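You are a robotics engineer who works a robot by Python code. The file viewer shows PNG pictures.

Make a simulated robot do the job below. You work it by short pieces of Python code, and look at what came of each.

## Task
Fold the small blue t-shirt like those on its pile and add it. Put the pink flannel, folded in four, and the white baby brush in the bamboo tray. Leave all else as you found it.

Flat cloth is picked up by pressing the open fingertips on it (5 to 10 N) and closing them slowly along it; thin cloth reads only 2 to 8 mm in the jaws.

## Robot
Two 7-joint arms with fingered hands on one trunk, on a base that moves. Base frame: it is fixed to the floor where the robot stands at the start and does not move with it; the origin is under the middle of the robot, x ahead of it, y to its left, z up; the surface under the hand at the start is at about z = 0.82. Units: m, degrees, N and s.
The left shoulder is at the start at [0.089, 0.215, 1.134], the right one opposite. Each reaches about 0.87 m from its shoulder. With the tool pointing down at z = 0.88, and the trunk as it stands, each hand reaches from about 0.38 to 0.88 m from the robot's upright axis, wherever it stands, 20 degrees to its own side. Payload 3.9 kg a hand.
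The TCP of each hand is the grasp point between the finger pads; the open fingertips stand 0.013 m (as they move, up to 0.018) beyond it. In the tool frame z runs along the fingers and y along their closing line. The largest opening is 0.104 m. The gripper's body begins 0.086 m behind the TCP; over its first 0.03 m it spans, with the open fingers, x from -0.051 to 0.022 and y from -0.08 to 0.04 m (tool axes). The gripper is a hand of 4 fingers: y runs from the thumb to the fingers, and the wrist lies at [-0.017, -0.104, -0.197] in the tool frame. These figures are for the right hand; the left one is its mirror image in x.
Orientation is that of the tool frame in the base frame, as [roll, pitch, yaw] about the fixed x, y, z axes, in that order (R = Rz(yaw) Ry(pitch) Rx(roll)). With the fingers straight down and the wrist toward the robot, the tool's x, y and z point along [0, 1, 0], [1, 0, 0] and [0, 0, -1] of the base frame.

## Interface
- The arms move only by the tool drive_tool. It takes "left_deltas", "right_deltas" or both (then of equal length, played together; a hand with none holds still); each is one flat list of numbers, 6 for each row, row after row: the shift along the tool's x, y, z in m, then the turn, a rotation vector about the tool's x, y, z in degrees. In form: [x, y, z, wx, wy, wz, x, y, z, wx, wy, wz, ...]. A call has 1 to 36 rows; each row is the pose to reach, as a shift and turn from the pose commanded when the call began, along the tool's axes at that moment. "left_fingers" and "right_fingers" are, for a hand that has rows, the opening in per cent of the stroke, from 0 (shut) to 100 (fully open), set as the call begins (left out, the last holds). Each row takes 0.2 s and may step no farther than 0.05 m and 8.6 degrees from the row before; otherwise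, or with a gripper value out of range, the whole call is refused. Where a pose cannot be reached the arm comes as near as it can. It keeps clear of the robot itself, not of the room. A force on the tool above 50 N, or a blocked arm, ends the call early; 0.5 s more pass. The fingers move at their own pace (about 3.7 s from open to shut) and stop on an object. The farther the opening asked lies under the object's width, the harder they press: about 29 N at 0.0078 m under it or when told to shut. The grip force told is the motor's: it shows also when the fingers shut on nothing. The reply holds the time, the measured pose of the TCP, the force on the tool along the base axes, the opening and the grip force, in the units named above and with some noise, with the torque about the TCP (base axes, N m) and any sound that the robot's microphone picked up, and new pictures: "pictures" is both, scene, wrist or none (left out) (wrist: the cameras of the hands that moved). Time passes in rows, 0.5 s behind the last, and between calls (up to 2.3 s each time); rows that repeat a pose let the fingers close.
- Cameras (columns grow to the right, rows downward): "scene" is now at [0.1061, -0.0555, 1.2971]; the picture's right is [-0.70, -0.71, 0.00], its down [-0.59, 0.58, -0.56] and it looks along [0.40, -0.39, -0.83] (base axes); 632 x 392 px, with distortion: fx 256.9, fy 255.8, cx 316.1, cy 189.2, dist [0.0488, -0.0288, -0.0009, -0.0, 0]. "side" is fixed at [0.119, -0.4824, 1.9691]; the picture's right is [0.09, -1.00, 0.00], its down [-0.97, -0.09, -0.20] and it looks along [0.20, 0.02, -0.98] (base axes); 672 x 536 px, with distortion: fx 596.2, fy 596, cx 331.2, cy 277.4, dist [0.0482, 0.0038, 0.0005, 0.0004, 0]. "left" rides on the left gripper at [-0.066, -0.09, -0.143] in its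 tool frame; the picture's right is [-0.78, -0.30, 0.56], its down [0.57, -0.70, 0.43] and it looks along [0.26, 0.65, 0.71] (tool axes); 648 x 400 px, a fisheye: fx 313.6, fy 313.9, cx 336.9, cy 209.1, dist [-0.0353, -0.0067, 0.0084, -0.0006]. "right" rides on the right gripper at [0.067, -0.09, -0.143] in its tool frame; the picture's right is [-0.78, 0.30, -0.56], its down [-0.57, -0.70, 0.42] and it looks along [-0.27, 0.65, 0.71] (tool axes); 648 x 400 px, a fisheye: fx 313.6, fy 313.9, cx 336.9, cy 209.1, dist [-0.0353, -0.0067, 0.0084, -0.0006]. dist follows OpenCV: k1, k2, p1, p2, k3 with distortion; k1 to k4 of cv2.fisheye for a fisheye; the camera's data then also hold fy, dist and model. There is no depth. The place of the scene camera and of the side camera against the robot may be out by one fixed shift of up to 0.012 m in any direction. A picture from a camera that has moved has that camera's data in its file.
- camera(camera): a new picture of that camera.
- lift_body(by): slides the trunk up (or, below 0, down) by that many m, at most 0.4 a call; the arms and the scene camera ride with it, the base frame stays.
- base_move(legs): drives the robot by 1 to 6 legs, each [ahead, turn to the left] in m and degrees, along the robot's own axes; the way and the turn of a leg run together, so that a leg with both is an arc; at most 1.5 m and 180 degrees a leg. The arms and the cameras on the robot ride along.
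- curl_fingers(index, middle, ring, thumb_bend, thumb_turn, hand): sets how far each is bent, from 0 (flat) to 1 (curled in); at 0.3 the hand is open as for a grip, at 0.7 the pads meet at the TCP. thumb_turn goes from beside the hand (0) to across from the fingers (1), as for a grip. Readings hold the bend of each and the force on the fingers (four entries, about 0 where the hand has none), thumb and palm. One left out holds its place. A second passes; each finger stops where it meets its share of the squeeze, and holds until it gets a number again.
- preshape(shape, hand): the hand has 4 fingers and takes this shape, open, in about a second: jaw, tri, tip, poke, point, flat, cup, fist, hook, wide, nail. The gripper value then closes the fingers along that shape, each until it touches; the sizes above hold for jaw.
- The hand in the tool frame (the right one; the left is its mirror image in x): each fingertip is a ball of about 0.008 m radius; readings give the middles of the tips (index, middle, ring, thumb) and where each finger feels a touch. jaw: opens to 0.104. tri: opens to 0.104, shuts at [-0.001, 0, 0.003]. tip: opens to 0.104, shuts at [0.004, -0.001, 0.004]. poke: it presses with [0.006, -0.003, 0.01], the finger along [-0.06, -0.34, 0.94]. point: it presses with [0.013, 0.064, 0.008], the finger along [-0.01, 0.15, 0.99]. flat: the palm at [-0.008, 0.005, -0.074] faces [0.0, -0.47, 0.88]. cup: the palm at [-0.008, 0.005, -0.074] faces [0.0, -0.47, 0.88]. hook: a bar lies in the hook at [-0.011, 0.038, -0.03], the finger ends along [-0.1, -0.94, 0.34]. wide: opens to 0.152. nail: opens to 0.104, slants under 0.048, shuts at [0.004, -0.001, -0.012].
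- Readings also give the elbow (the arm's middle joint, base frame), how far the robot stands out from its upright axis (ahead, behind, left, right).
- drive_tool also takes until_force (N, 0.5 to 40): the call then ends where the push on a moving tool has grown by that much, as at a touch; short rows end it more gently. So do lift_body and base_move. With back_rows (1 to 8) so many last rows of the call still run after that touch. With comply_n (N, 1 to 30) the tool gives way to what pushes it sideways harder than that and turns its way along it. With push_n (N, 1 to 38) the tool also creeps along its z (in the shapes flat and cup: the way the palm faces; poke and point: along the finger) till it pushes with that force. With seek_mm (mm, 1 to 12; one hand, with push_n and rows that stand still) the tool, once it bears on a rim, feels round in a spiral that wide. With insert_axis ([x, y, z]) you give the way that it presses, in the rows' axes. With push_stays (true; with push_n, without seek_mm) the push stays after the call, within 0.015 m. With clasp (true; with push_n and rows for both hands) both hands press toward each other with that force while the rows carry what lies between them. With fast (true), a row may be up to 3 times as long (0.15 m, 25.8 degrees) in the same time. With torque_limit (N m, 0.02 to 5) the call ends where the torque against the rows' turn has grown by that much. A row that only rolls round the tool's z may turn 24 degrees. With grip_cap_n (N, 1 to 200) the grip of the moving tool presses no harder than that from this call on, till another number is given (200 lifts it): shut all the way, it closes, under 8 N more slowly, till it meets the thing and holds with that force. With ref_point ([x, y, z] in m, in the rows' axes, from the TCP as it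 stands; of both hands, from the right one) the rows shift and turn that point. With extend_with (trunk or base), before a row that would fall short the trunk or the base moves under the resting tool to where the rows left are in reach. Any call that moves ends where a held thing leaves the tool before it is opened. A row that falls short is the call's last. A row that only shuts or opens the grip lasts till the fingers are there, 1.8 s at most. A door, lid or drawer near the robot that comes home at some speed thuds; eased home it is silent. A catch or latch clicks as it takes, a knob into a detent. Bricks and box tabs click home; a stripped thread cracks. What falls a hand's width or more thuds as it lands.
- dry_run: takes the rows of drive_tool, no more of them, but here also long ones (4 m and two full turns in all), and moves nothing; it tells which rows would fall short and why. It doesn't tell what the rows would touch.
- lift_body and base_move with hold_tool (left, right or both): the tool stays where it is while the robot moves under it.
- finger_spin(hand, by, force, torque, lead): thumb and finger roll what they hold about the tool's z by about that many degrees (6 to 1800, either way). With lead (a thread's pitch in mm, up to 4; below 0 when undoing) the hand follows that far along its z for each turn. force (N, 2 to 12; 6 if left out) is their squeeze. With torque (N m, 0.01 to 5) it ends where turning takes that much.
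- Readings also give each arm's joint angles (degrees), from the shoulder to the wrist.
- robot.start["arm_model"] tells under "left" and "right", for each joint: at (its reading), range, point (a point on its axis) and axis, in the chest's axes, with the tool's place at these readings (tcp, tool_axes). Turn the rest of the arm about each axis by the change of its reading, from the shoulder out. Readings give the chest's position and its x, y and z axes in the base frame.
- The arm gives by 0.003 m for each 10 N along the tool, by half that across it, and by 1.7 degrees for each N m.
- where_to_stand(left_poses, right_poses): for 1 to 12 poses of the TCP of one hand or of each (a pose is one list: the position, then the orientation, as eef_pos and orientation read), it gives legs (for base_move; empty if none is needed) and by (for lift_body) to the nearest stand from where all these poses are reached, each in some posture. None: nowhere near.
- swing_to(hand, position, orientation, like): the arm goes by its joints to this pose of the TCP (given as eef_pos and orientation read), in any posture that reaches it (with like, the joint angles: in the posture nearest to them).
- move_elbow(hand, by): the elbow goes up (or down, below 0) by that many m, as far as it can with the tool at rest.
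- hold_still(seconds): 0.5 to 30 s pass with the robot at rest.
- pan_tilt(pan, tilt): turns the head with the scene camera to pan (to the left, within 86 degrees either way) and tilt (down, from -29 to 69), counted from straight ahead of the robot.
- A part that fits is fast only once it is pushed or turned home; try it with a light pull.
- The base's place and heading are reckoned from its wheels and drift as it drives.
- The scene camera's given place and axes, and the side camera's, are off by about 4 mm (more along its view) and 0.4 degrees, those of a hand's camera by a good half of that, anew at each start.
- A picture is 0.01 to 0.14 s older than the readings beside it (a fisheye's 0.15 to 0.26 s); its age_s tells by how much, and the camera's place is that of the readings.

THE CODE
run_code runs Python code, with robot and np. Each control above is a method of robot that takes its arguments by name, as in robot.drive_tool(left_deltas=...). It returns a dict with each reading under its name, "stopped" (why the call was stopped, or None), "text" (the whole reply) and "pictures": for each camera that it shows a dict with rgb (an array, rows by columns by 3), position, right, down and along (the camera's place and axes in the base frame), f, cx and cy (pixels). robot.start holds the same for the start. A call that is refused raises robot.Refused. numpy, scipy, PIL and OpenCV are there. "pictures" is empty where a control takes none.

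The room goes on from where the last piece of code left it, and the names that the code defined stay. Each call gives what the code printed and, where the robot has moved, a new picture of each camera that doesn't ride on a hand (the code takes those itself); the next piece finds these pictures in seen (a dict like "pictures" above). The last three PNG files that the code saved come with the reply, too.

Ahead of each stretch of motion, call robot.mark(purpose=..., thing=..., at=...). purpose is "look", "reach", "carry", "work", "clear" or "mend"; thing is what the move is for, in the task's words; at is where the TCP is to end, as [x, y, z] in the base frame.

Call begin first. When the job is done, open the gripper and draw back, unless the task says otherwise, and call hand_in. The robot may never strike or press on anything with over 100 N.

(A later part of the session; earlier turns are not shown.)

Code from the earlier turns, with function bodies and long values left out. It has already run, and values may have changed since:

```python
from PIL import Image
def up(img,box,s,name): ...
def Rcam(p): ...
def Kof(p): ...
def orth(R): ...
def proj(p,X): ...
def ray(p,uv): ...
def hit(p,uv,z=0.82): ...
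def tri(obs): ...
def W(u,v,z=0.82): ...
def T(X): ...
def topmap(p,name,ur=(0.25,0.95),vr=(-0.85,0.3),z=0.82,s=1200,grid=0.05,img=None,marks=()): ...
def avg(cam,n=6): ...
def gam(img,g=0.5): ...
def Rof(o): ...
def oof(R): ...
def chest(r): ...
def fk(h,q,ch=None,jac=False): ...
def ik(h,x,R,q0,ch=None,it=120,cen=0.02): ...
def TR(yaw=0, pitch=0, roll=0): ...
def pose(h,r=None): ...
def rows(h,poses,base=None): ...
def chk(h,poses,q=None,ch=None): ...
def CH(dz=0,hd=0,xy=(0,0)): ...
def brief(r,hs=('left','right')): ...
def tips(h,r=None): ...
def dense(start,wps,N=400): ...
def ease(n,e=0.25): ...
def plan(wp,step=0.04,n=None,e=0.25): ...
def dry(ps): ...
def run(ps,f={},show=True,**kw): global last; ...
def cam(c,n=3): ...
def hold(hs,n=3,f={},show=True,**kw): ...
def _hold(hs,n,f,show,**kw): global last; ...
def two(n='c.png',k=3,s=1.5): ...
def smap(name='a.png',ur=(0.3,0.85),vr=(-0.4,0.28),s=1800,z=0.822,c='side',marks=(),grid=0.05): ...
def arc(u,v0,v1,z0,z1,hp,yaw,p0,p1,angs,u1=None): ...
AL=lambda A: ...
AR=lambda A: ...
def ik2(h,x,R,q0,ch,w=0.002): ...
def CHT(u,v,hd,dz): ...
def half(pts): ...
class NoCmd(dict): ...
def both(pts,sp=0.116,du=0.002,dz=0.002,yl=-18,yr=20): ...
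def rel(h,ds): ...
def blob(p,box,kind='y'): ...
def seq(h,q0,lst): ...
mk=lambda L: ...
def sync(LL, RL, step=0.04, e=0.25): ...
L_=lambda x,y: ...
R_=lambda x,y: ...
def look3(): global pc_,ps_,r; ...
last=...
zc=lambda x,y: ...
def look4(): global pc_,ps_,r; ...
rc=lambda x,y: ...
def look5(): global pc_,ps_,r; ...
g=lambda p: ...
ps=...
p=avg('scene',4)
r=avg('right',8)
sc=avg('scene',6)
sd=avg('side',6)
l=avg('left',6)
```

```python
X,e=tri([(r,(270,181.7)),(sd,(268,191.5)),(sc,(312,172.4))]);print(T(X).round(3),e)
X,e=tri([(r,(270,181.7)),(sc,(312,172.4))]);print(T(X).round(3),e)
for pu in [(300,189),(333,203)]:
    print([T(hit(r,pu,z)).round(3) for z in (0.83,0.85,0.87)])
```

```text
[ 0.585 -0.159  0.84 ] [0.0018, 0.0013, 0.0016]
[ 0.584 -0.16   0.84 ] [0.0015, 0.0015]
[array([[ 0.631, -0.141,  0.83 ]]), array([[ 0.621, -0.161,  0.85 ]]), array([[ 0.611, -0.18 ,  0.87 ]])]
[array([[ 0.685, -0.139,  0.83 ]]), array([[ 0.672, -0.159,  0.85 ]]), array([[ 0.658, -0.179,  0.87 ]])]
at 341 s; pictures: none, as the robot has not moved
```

```python
robot.mark(purpose="mend",thing="pink flannel",at=W(0.625,0.09,0.842).tolist())
ps=plan({'left':mk([((0.625,-0.115,1.041),(-92,0,0)),((0.625,-0.068,1.028),(-92,0,0)),((0.625,-0.025,1.008),(-92,0,0)),((0.625,0.0,0.987),(-92,0,0))])},step=0.018,e=0.15)
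if dry(ps): run(ps)
l,r=two()
p=avg('scene',4);Image.fromarray(gam(p['rgb'][60:220,190:390],0.8)).resize((1250,1000),Image.BICUBIC).save('a.png')
Image.fromarray(g(r)[40:220,220:400]).resize((1080,1080),Image.BICUBIC).save('b.png')
```

```text
dry: every row is in reach
t 343.2 stopped: None chest z 1.2044
  left T [0.6248 0.0005 0.9874] ori [-179.9, 0.2, -18.3] F [0.4, -0.4, -0.4] w 0.0 gf 28.5 ff [0.0, 0.0, 0.0, 0.0, 0.0, 0.0] q [ 42.  78. -36. 105. 115. -72. -53.] elb [0.33 0.27 1.19]
   | left joints allow a turn about the tool's z of: [140.0, -190.0]
at 344 s; pictures: scene, side, c.png, a.png, b.png
```

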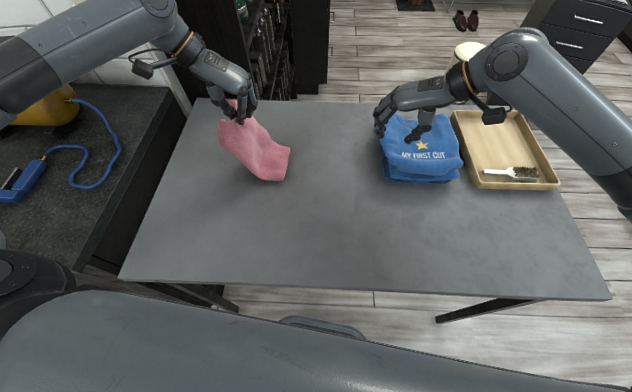

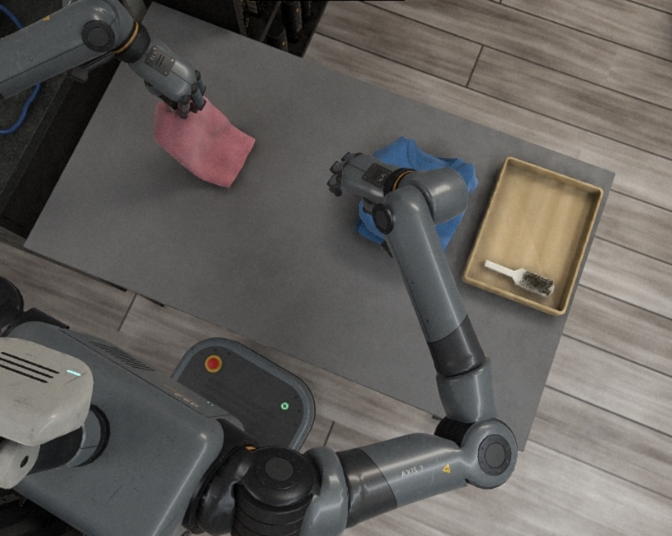

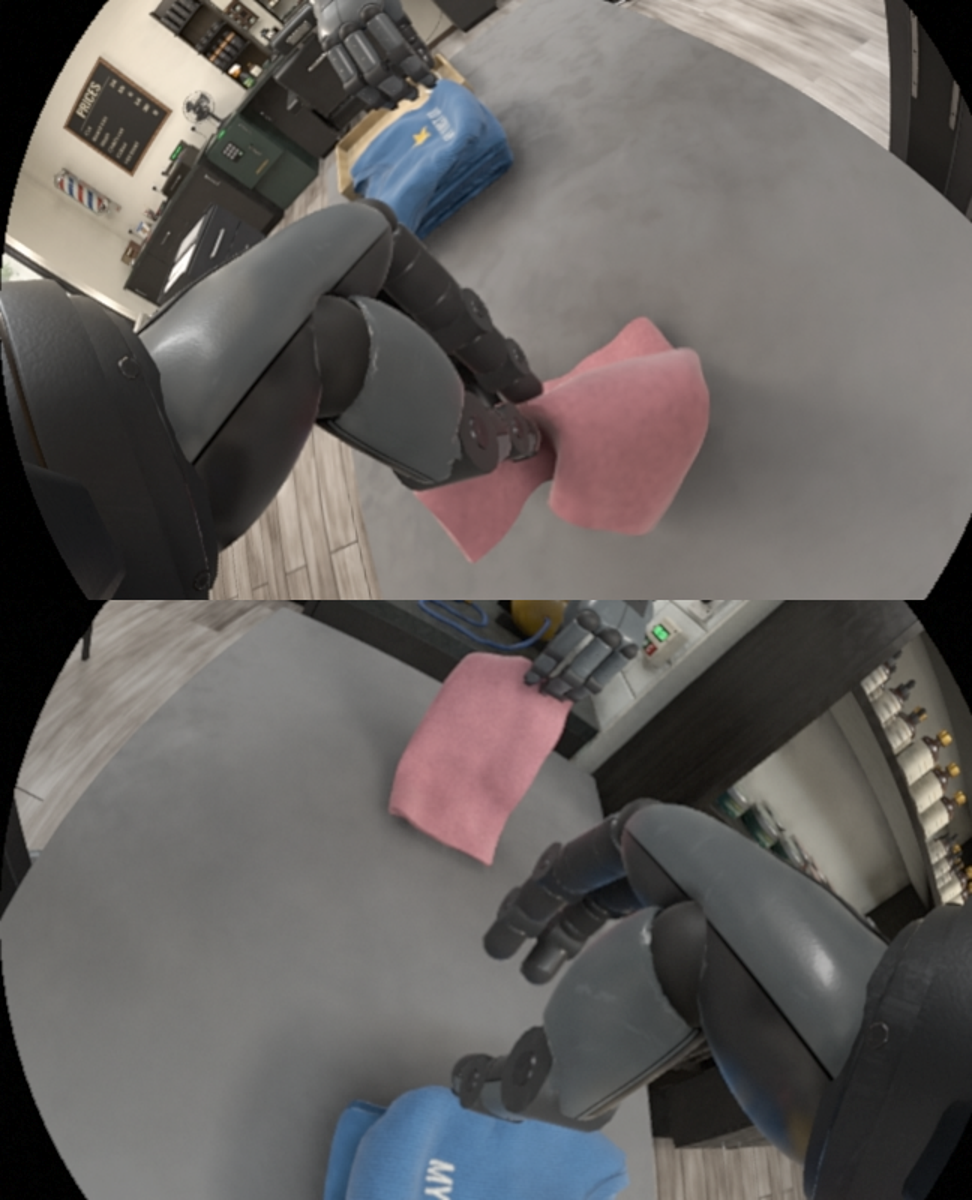

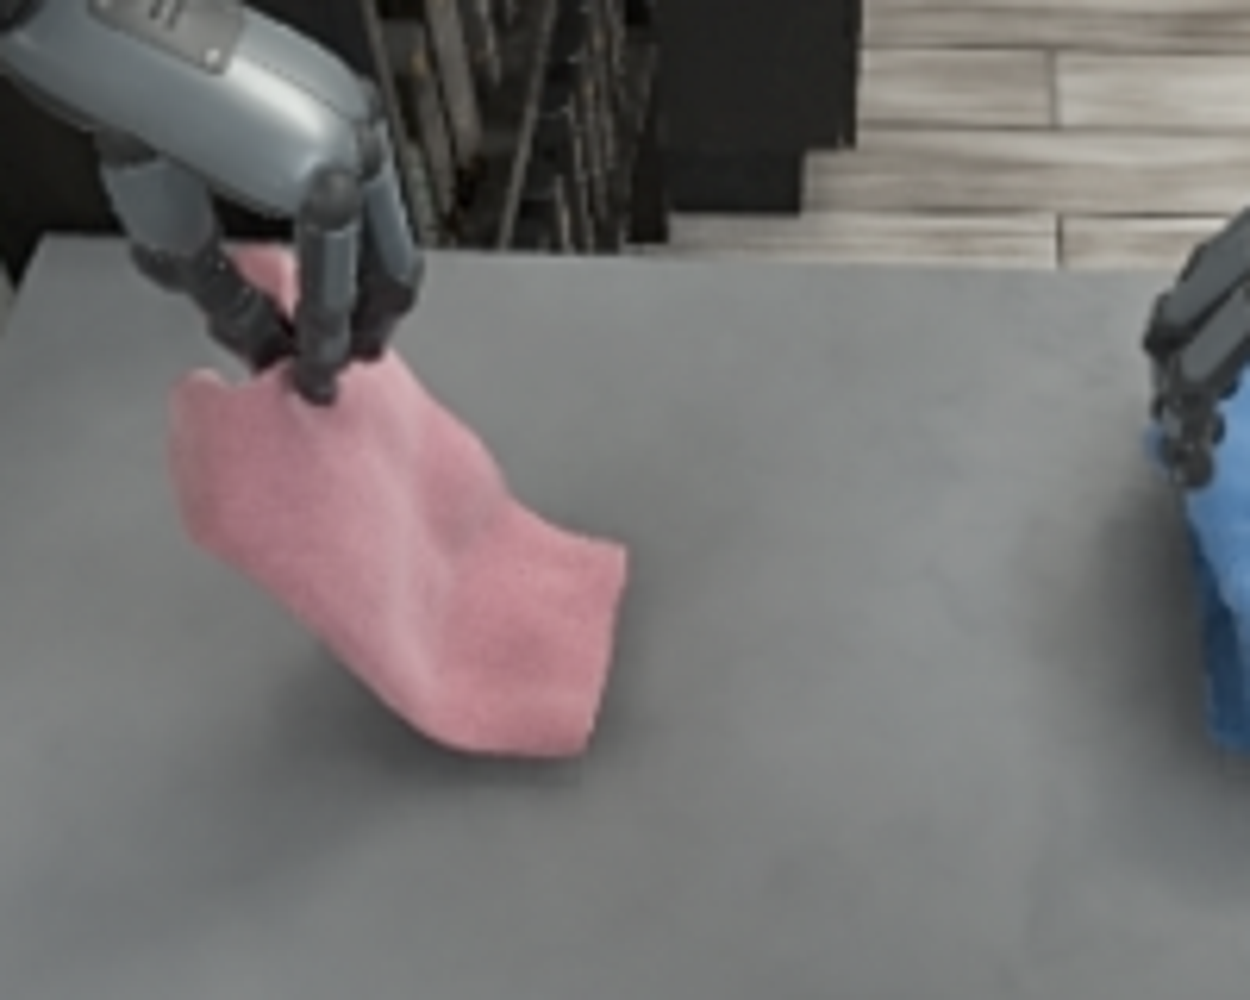

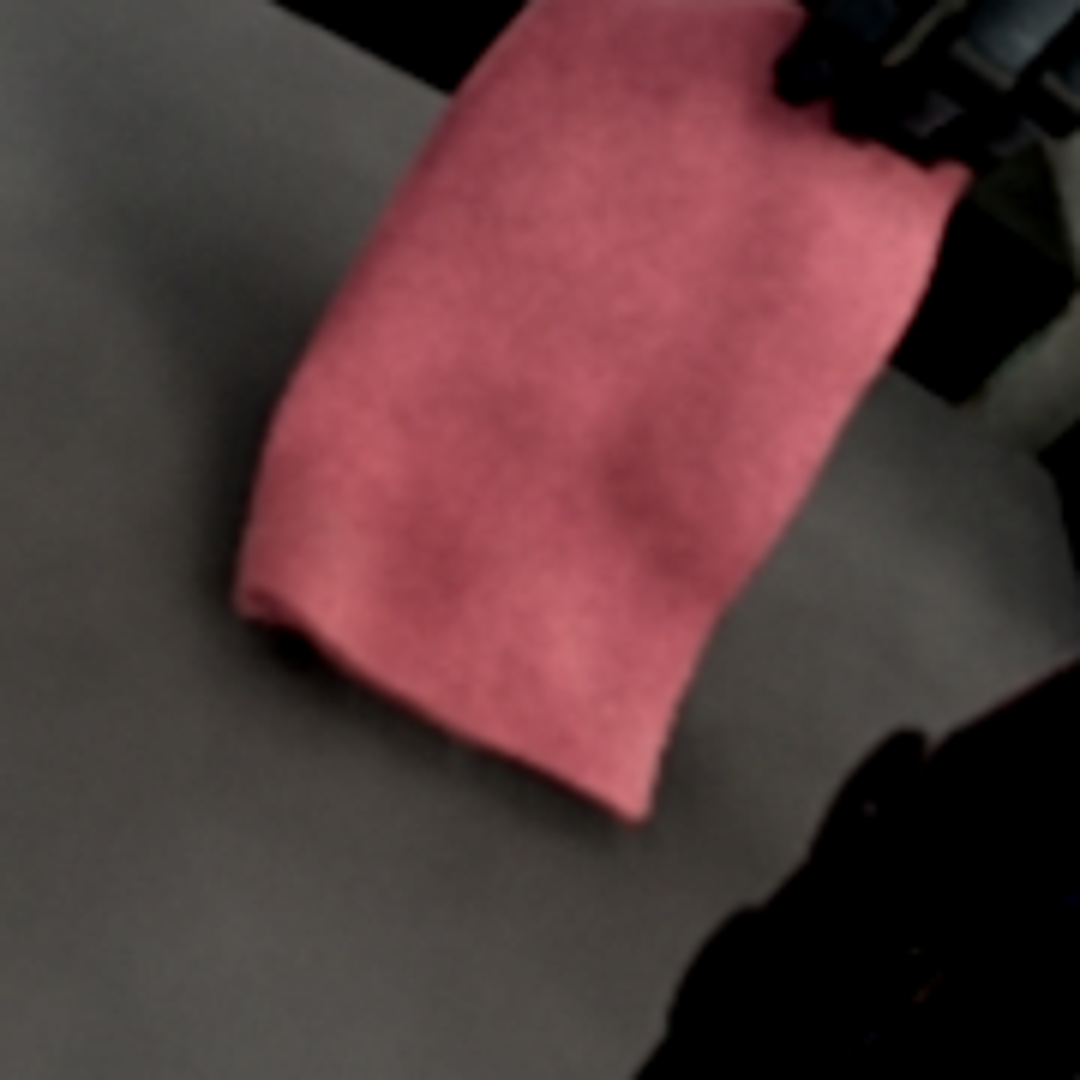

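```python
r=avg('right',20);sc=avg('scene',12);sd=avg('side',10)
def enh(p,box,s,lo=None,hi=None,ch=None):
    x0,y0,x1,y1=box;im=p['rgb'][y0:y1,x0:x1].astype(float)
    lo=np.percentile(im,1) if lo is None else lo;hi=np.percentile(im,99.7) if hi is None else hi
    im=np.clip((im-lo)/(hi-lo)*255,0,255).astype(np.uint8)
    return Image.fromarray(im).resize(((x1-x0)*s,(y1-y0)*s),Image.LANCZOS)
enh(r,(250,105,355,190),12).save('a.png')
enh(sc,(240,125,300,190),16).save('b.png')
topmap(sd,'c.png',ur=(0.53,0.75),vr=(-0.16,0.08),s=4500,z=0.826,img=g(sd),grid=0.02);
```

```text
at 344 s; pictures: a.png, b.png, c.png
```

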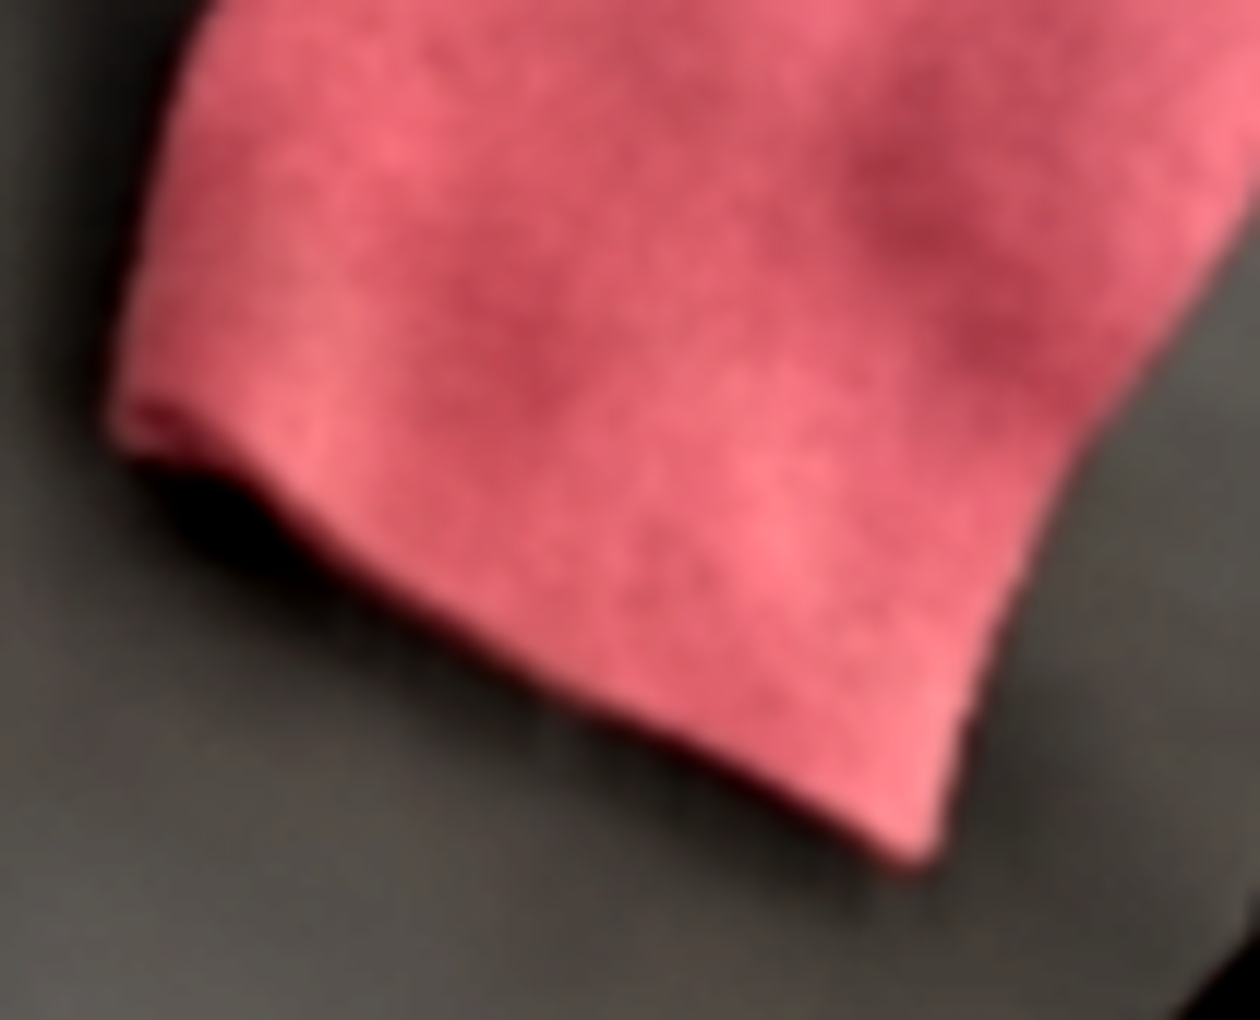

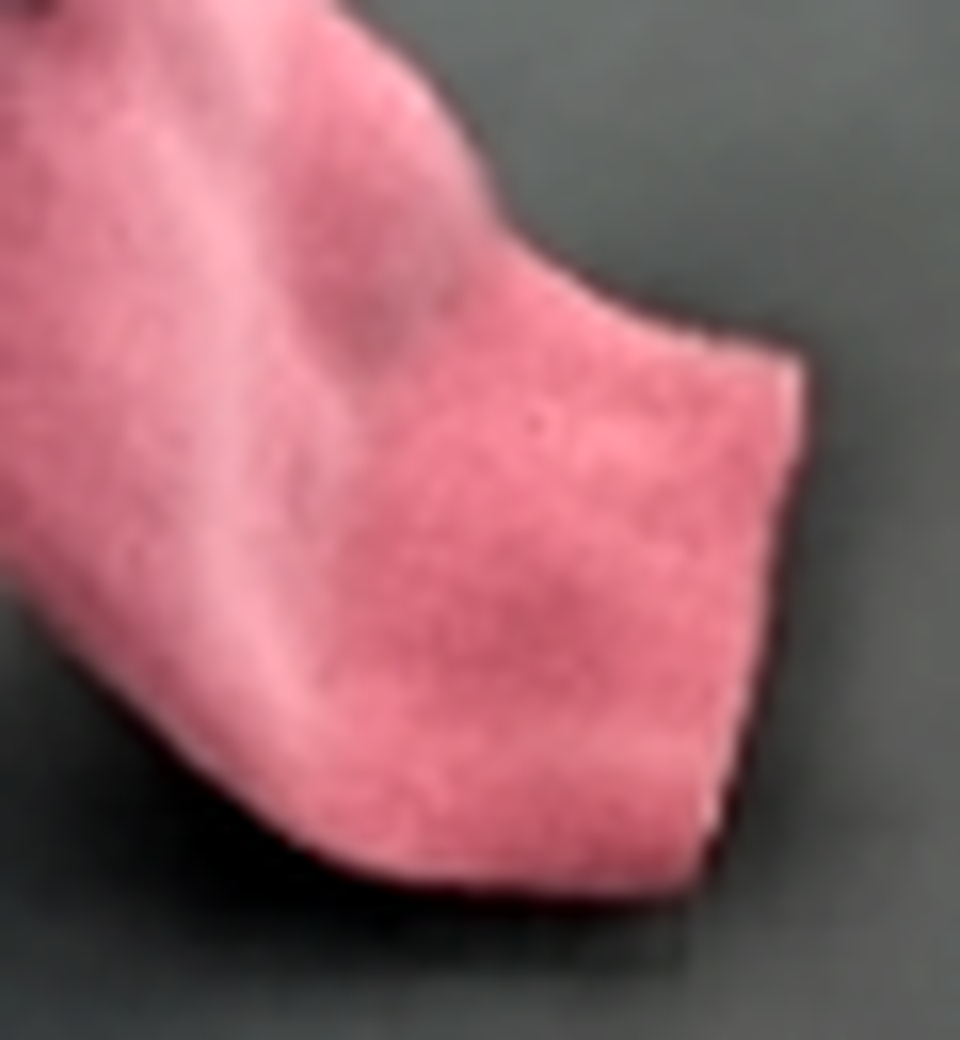

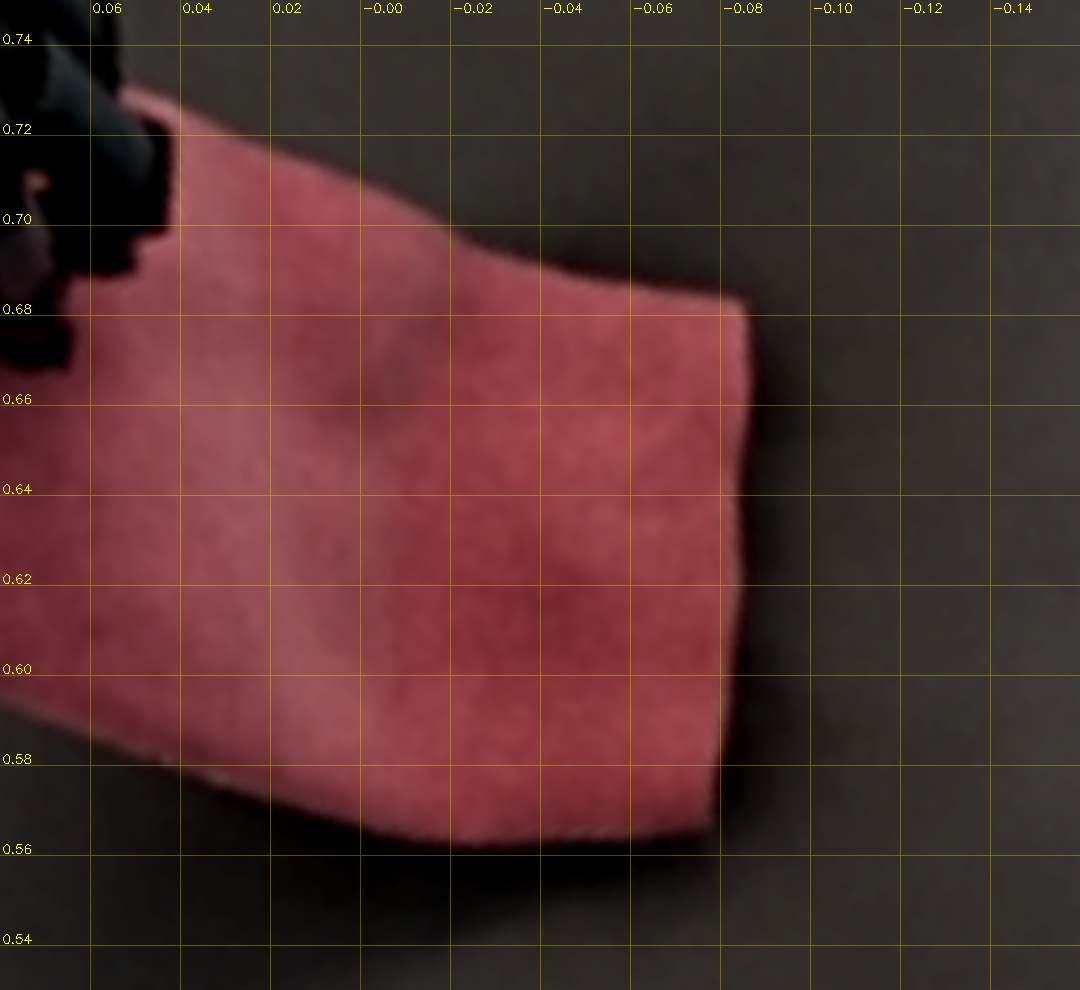

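```python
ps=plan({'left':mk([((0.625,0.04,0.96),(-92,0,0)),((0.625,0.095,0.915),(-92,0,0)),((0.625,0.125,0.885),(-92,0,0)),((0.625,0.12,0.862),(-92,0,0)),((0.625,0.103,0.843),(-92,0,0))]),
 'right':mk([((0.63,-0.24,0.965),(84,8,0)),((0.655,-0.135,0.90),(90,14,0))])},step=0.022,e=0.2)
if dry(ps): run(ps)
l,r=two()
r=avg('right',12);sd=avg('side',8)
enh(r,(170,60,400,290),5).save('a.png')
topmap(sd,'b.png',ur=(0.52,0.75),vr=(-0.13,0.2),s=3600,z=0.826,img=g(sd),grid=0.02);
```

```text
dry: every row is in reach
t 347.3 stopped: None chest z 1.2034
  left T [0.6258 0.1027 0.8449] ori [-179.8, -0.5, -18.7] F [0.6, 1.0, 5.1] w 0.0 gf 29.0 ff [0.0, 0.0, 0.1, 0.0, 0.1, 0.0] q [ 30.  74. -39.  89. 114. -68. -77.] elb [0.31 0.27 1.14]
  right T [ 0.6541 -0.1343  0.9013] ori [165.8, 0.3, 163.3] F [-0.6, 0.5, -0.6] w 0.0416 gf 0.1 ff [0.0, 0.0, 0.1, 0.0, 0.0, 0.0] q [ 58.  18. -48.  71.  93. -64. -54.] elb [ 0.37 -0.47  1.08]
   | left joints allow a turn about the tool's z of: [120.0, -50.0]
   | right joints allow a turn about the tool's z of: [160.0, -30.0]
at 347 s; pictures: scene, side, c.png, a.png, b.png
```

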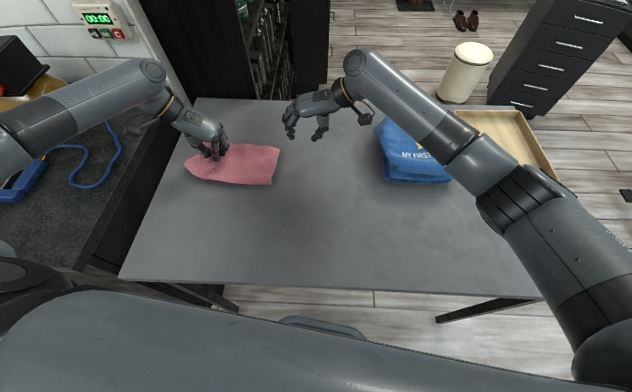

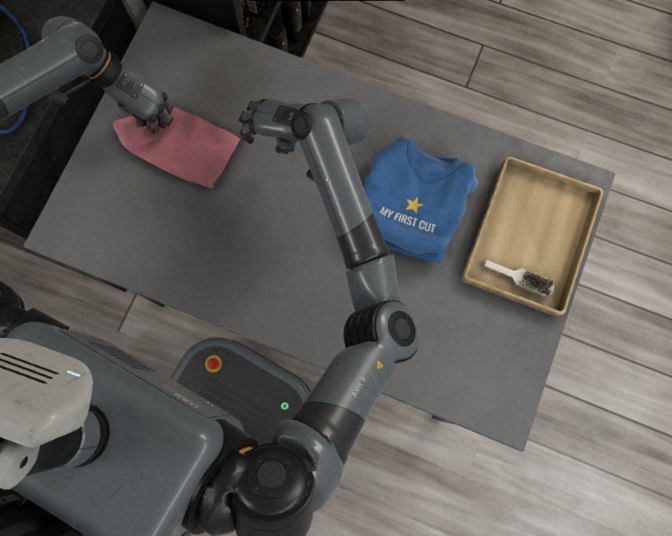

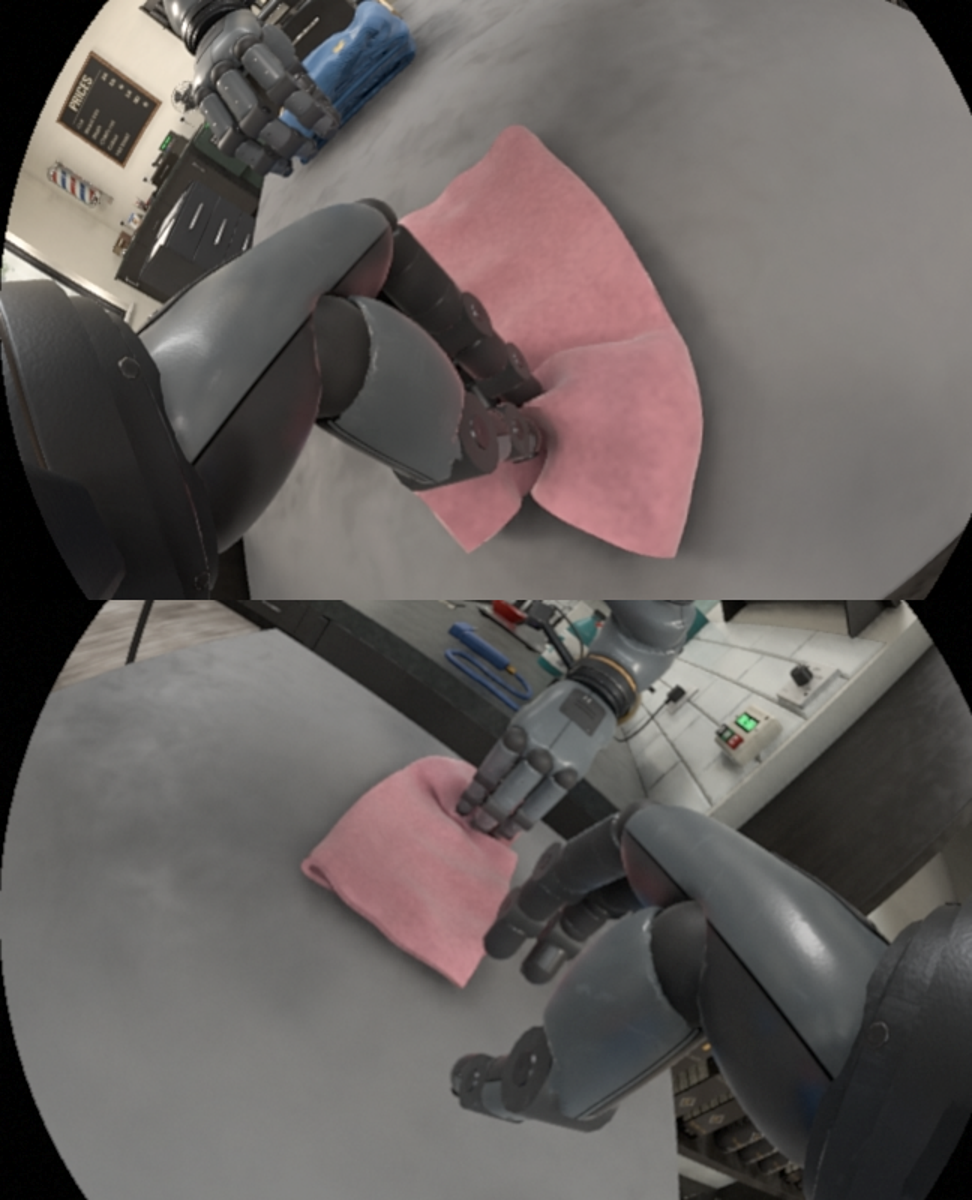

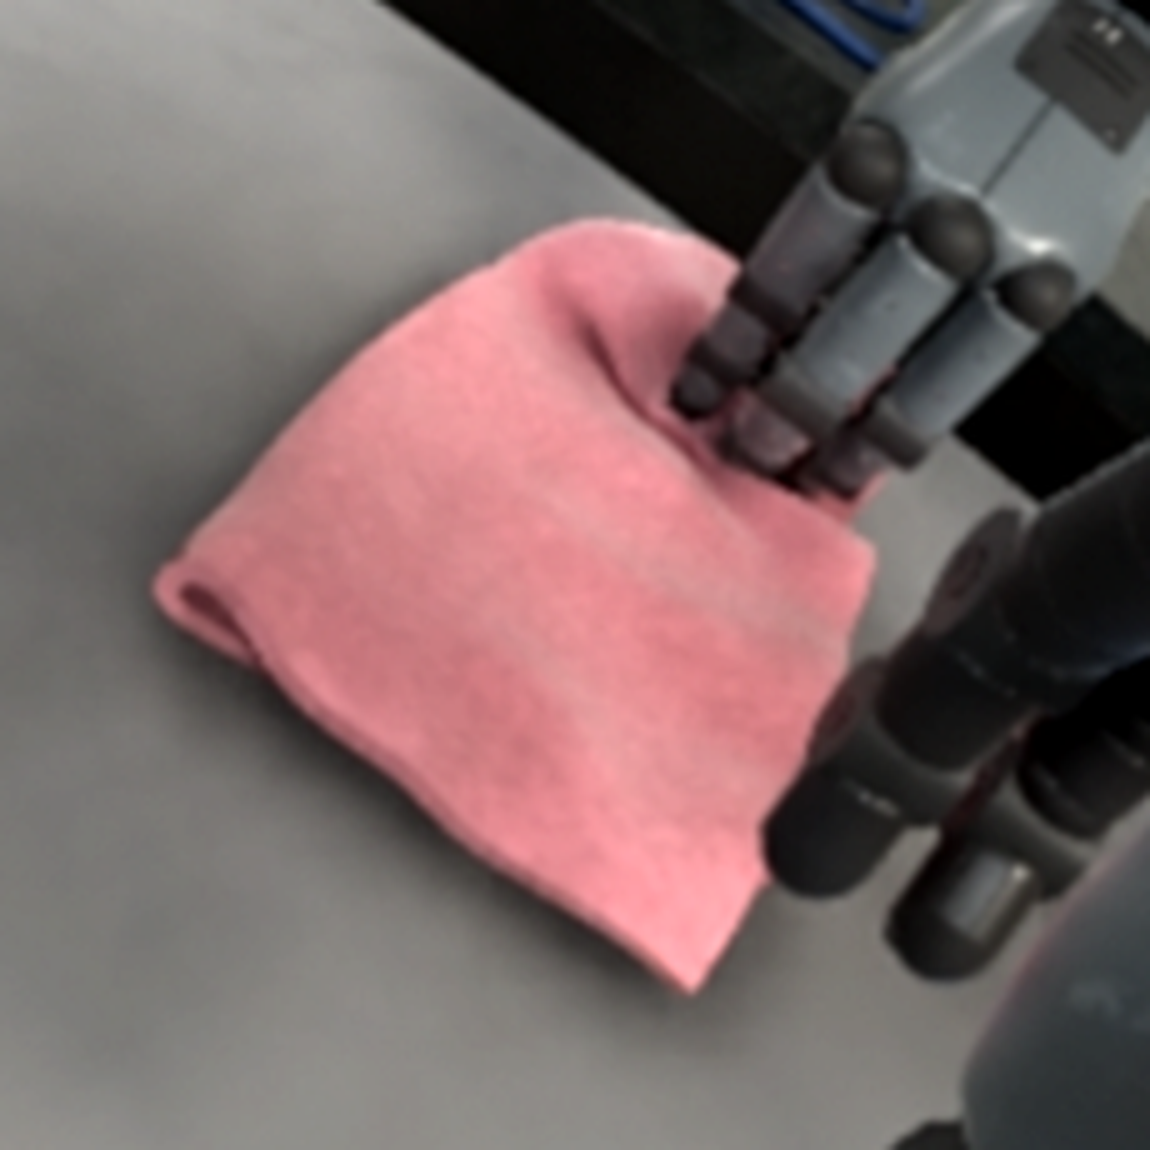

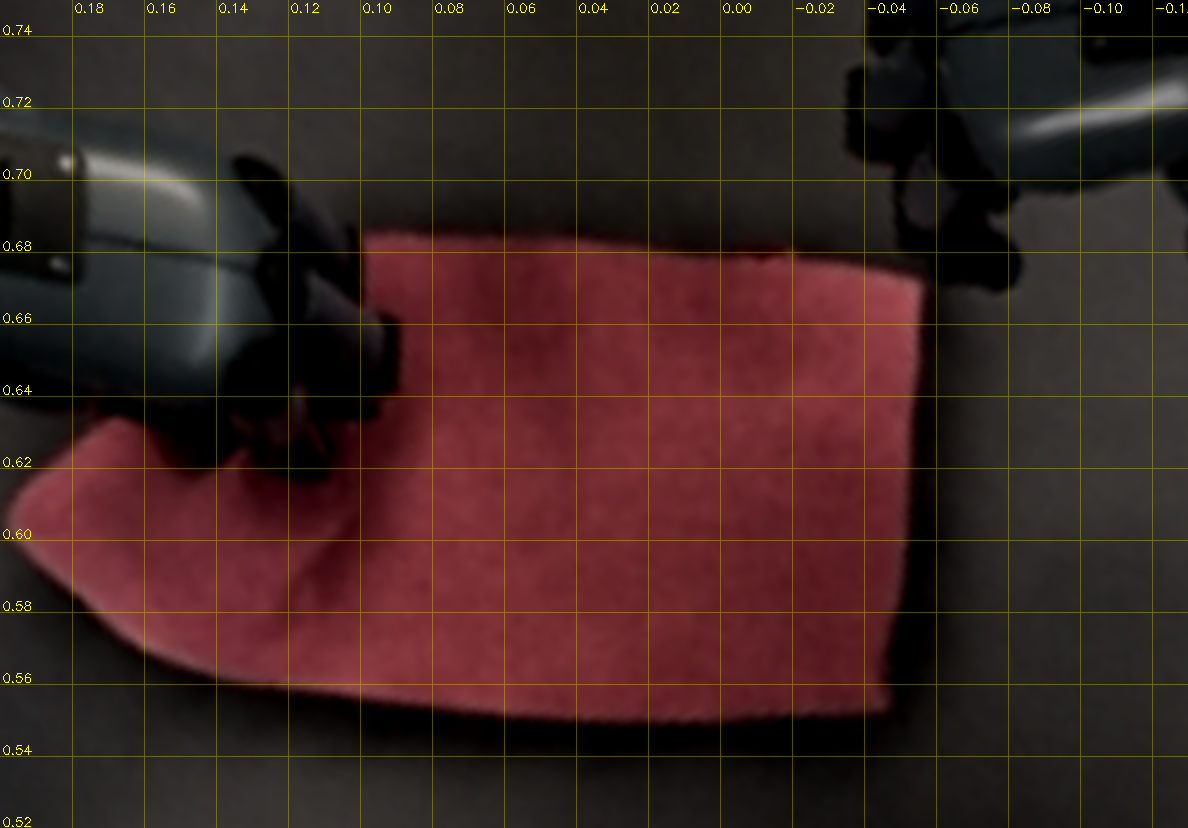

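```python
ds=[(0.0001*k,0.004*k,0) for k in range(1,11)]
run({'left':rel('left',ds)},{'left':46},push_n=5)
robot.mark(purpose="clear",thing="pink flannel",at=W(0.66,0.15,0.90).tolist())
x=T(pose('left')[0])
ps=plan({'left':mk([((x[0],x[1],0.87),(-92,0,0)),((0.665,0.15,0.905),(-88,3,0))])},step=0.025)
if dry(ps): run(ps,{'left':36})
l,r=two()
l=avg('left',8);sd=avg('side',8)
topmap(l,'a.png',ur=(0.52,0.75),vr=(-0.08,0.25),s=3600,z=0.826,img=g(l),grid=0.02);
topmap(sd,'b.png',ur=(0.52,0.75),vr=(-0.08,0.25),s=3600,z=0.826,img=g(sd),grid=0.02);
```

```text
t 349.8 stopped: None chest z 1.2034
  left T [0.6265 0.1425 0.8398] ori [180.0, -0.4, -18.7] F [0.1, -1.4, 2.8] w 0.0214 gf 1.0 ff [0.1, 0.0, 0.0, 0.0, 0.0, 0.0] q [ 28.  74. -37.  83. 116. -71. -84.] elb [0.31 0.28 1.14]
   | left joints allow a turn about the tool's z of: [110.0, -50.0]
dry: every row is in reach
t 351.2 stopped: None chest z 1.2032
  left T [0.665  0.1493 0.9032] ori [176.8, 0.3, -15.2] F [0.5, -0.5, -0.2] w 0.037 gf 0.1 ff [0.1, 0.0, 0.0, 0.0, 0.0, 0.0] q [ 36.  73. -34.  75. 118. -80. -80.] elb [0.33 0.27 1.15]
   | left joints allow a turn about the tool's z of: [110.0, -60.0]
at 351 s; pictures: scene, side, c.png, a.png, b.png
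```

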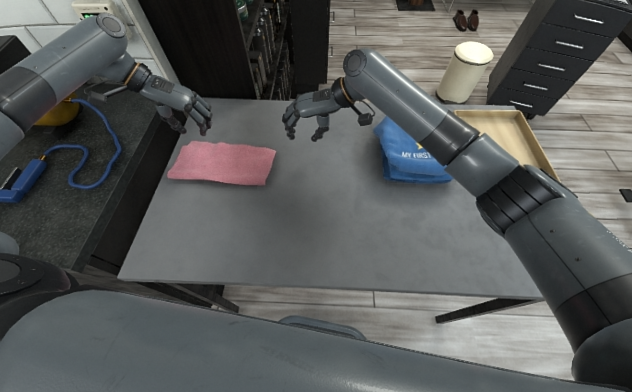

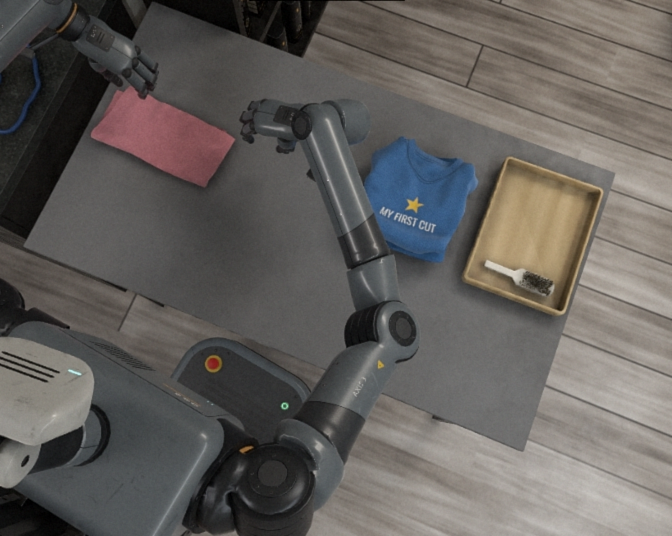

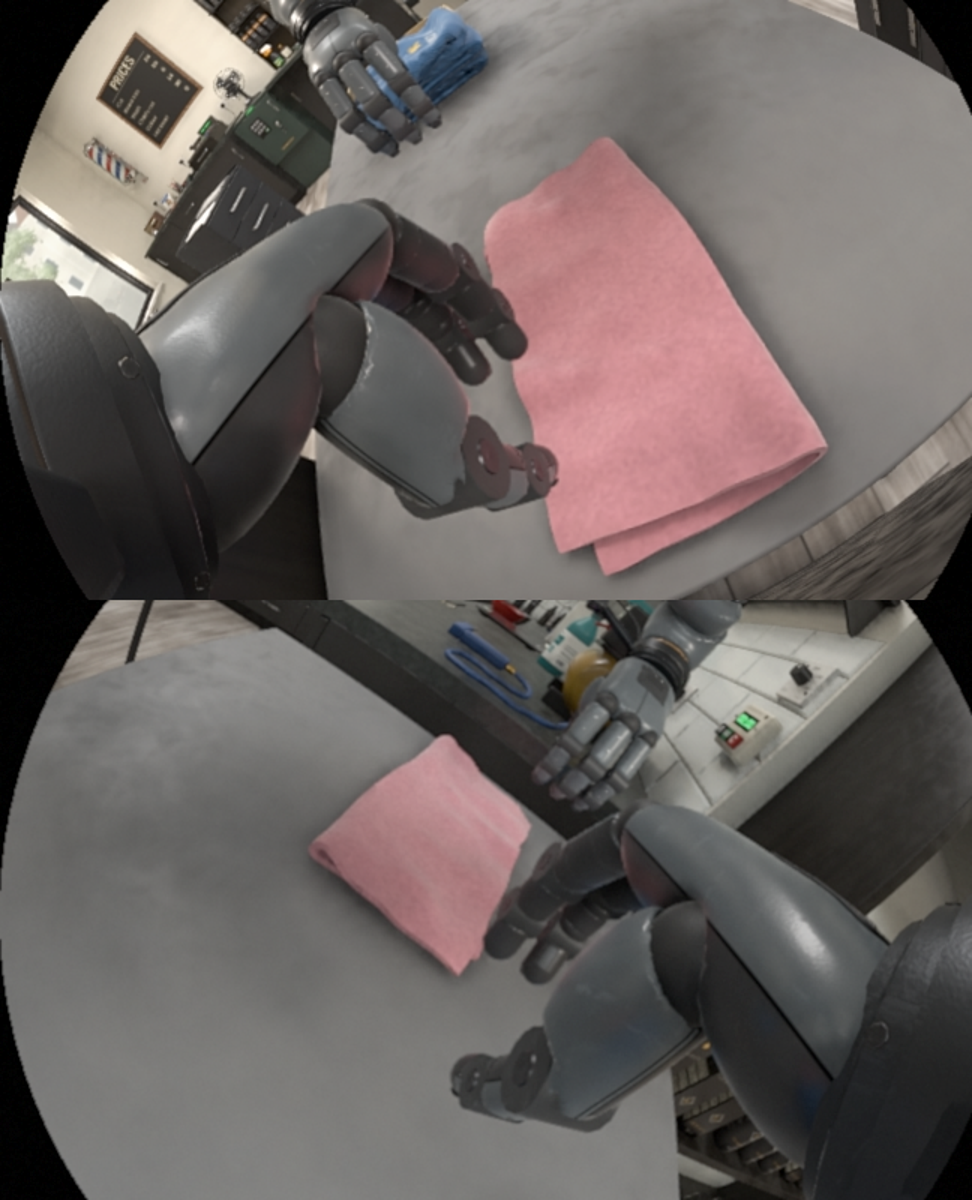

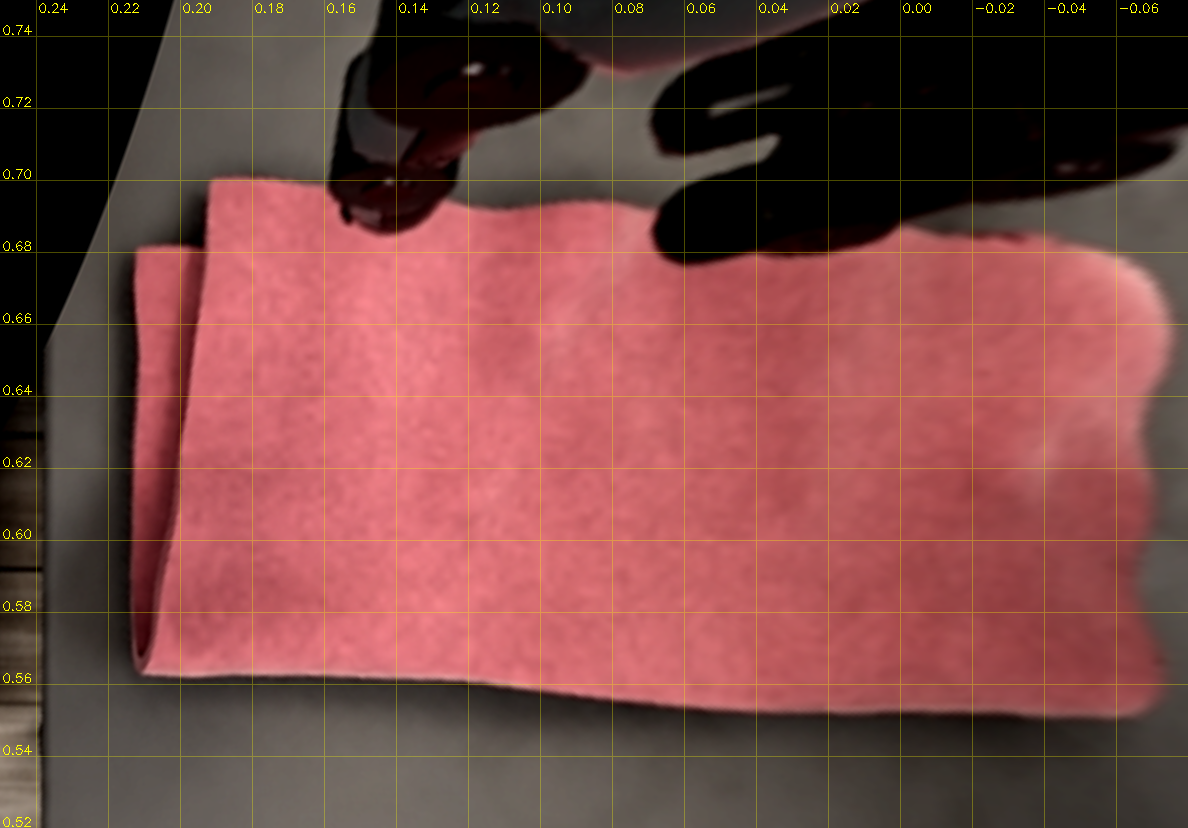

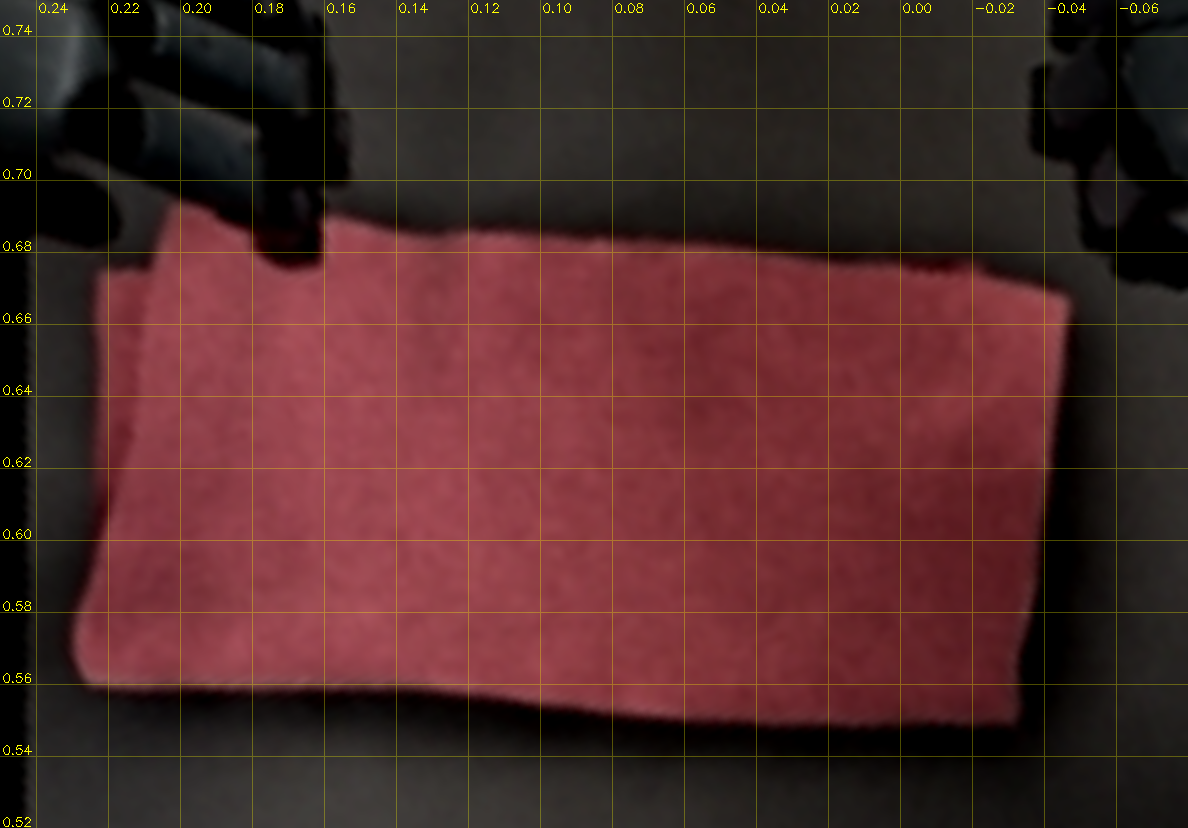

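```python
sc=avg('scene',3)
print([T(hit(sc,(78,108),z)).round(3) for z in (0.9,0.95,1.0)])
l=avg('left',10)
topmap(l,'a.png',ur=(0.64,0.72),vr=(0.12,0.23),s=10000,z=0.825,img=g(l),grid=0.01);
print(last['left_fingertips'],last['left_grip_width'])
th=np.array([0.672,0.205]);yaw=-61
ty=np.array([np.cos(np.radians(yaw)),np.sin(np.radians(yaw))]);tx=np.array([-ty[1],ty[0]])
c=th+0.0275*ty;print(c, c+0.0265*ty-0.0085*tx)
ch=chest(last)
seq('left',np.array(last['left_joint angles']),[((c[0],c[1],0.86),(yaw,-1,0)),((c[0],c[1],0.834),(yaw,-1,0)),((c[0]-0.006,c[1]+0.019,0.834),(yaw+5,-1,0))])
print(robot.start['arm_model']['left'].keys() if isinstance(robot.start['arm_model']['left'],dict) else '')
```

```text
[array([[0.734, 0.487, 0.9  ]]), array([[0.679, 0.419, 0.95 ]]), array([[0.623, 0.35 , 1.   ]])]
[[-0.0089, 0.0266, 0.0034], [0.0111, 0.0274, 0.0043], [0.032, 0.0274, 0.0011], [0.0004, -0.0278, 0.0032]] 0.037
[0.6853 0.1809] [0.6907 0.1536]
left (np.float64(0.6853322645567743), np.float64(0.1809479580536666), 0.86) (-61, -1, 0) [ 30.  76. -37.  80. 112. -58. -58.] err 0.0000 0.0 elb [0.31 0.28 1.15]
left (np.float64(0.6853322645567743), np.float64(0.1809479580536666), 0.834) (-61, -1, 0) [ 29.  73. -38.  77. 111. -57. -60.] err 0.0000 0.0 elb [0.31 0.27 1.14]
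left (np.float64(0.6793322645567743), np.float64(0.19994795805366658), 0.834) (-56, -1, 0) [ 26.  76. -37.  79. 112. -53. -57.] err 0.0000 0.0 elb [0.3  0.28 1.14]
dict_keys(['at', 'range', 'point', 'axis', 'slides', 'tcp', 'tool_axes'])
at 351 s; pictures: a.png
```

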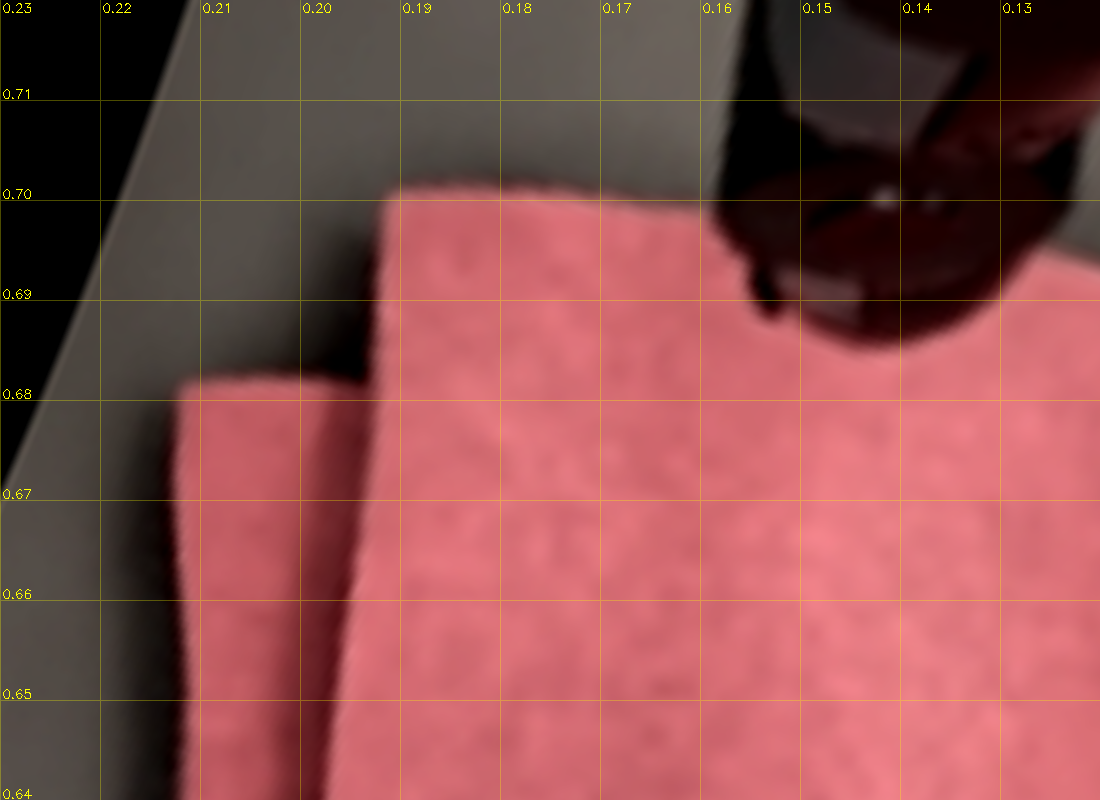

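```python
robot.mark(purpose="mend",thing="pink flannel",at=W(0.6853,0.181,0.834).tolist())
ps=plan({'left':mk([((0.682,0.177,0.87),(-64,0,0)),((0.6853,0.181,0.848),(-61,-1,0))])},step=0.025)
if dry(ps): run(ps)
l=avg('left',8);tp=tips('left');print(tp.round(4))
topmap(l,'a.png',ur=(0.63,0.73),vr=(0.11,0.24),s=9000,z=0.825,img=g(l),grid=0.01,marks=tp);
enh(l,(230,170,470,400),5).save('b.png')
```

```text
dry: every row is in reach
t 353.4 stopped: None chest z 1.2025
  left T [0.6861 0.1822 0.8481] ori [-178.9, -0.3, 12.6] F [0.5, -0.3, -0.4] w 0.0368 gf 0.0 ff [0.1, 0.0, 0.0, 0.0, 0.0, 0.0] q [ 30.  76. -38.  79. 112. -56. -59.] elb [0.31 0.28 1.15]
   | left joints allow a turn about the tool's z of: [60.0, -30.0]
[[0.6913 0.1548 0.8441]
 [0.7091 0.1639 0.8433]
 [0.7274 0.174  0.8466]
 [0.6728 0.2067 0.8454]]
at 353 s; pictures: scene, side, a.png, b.png
```

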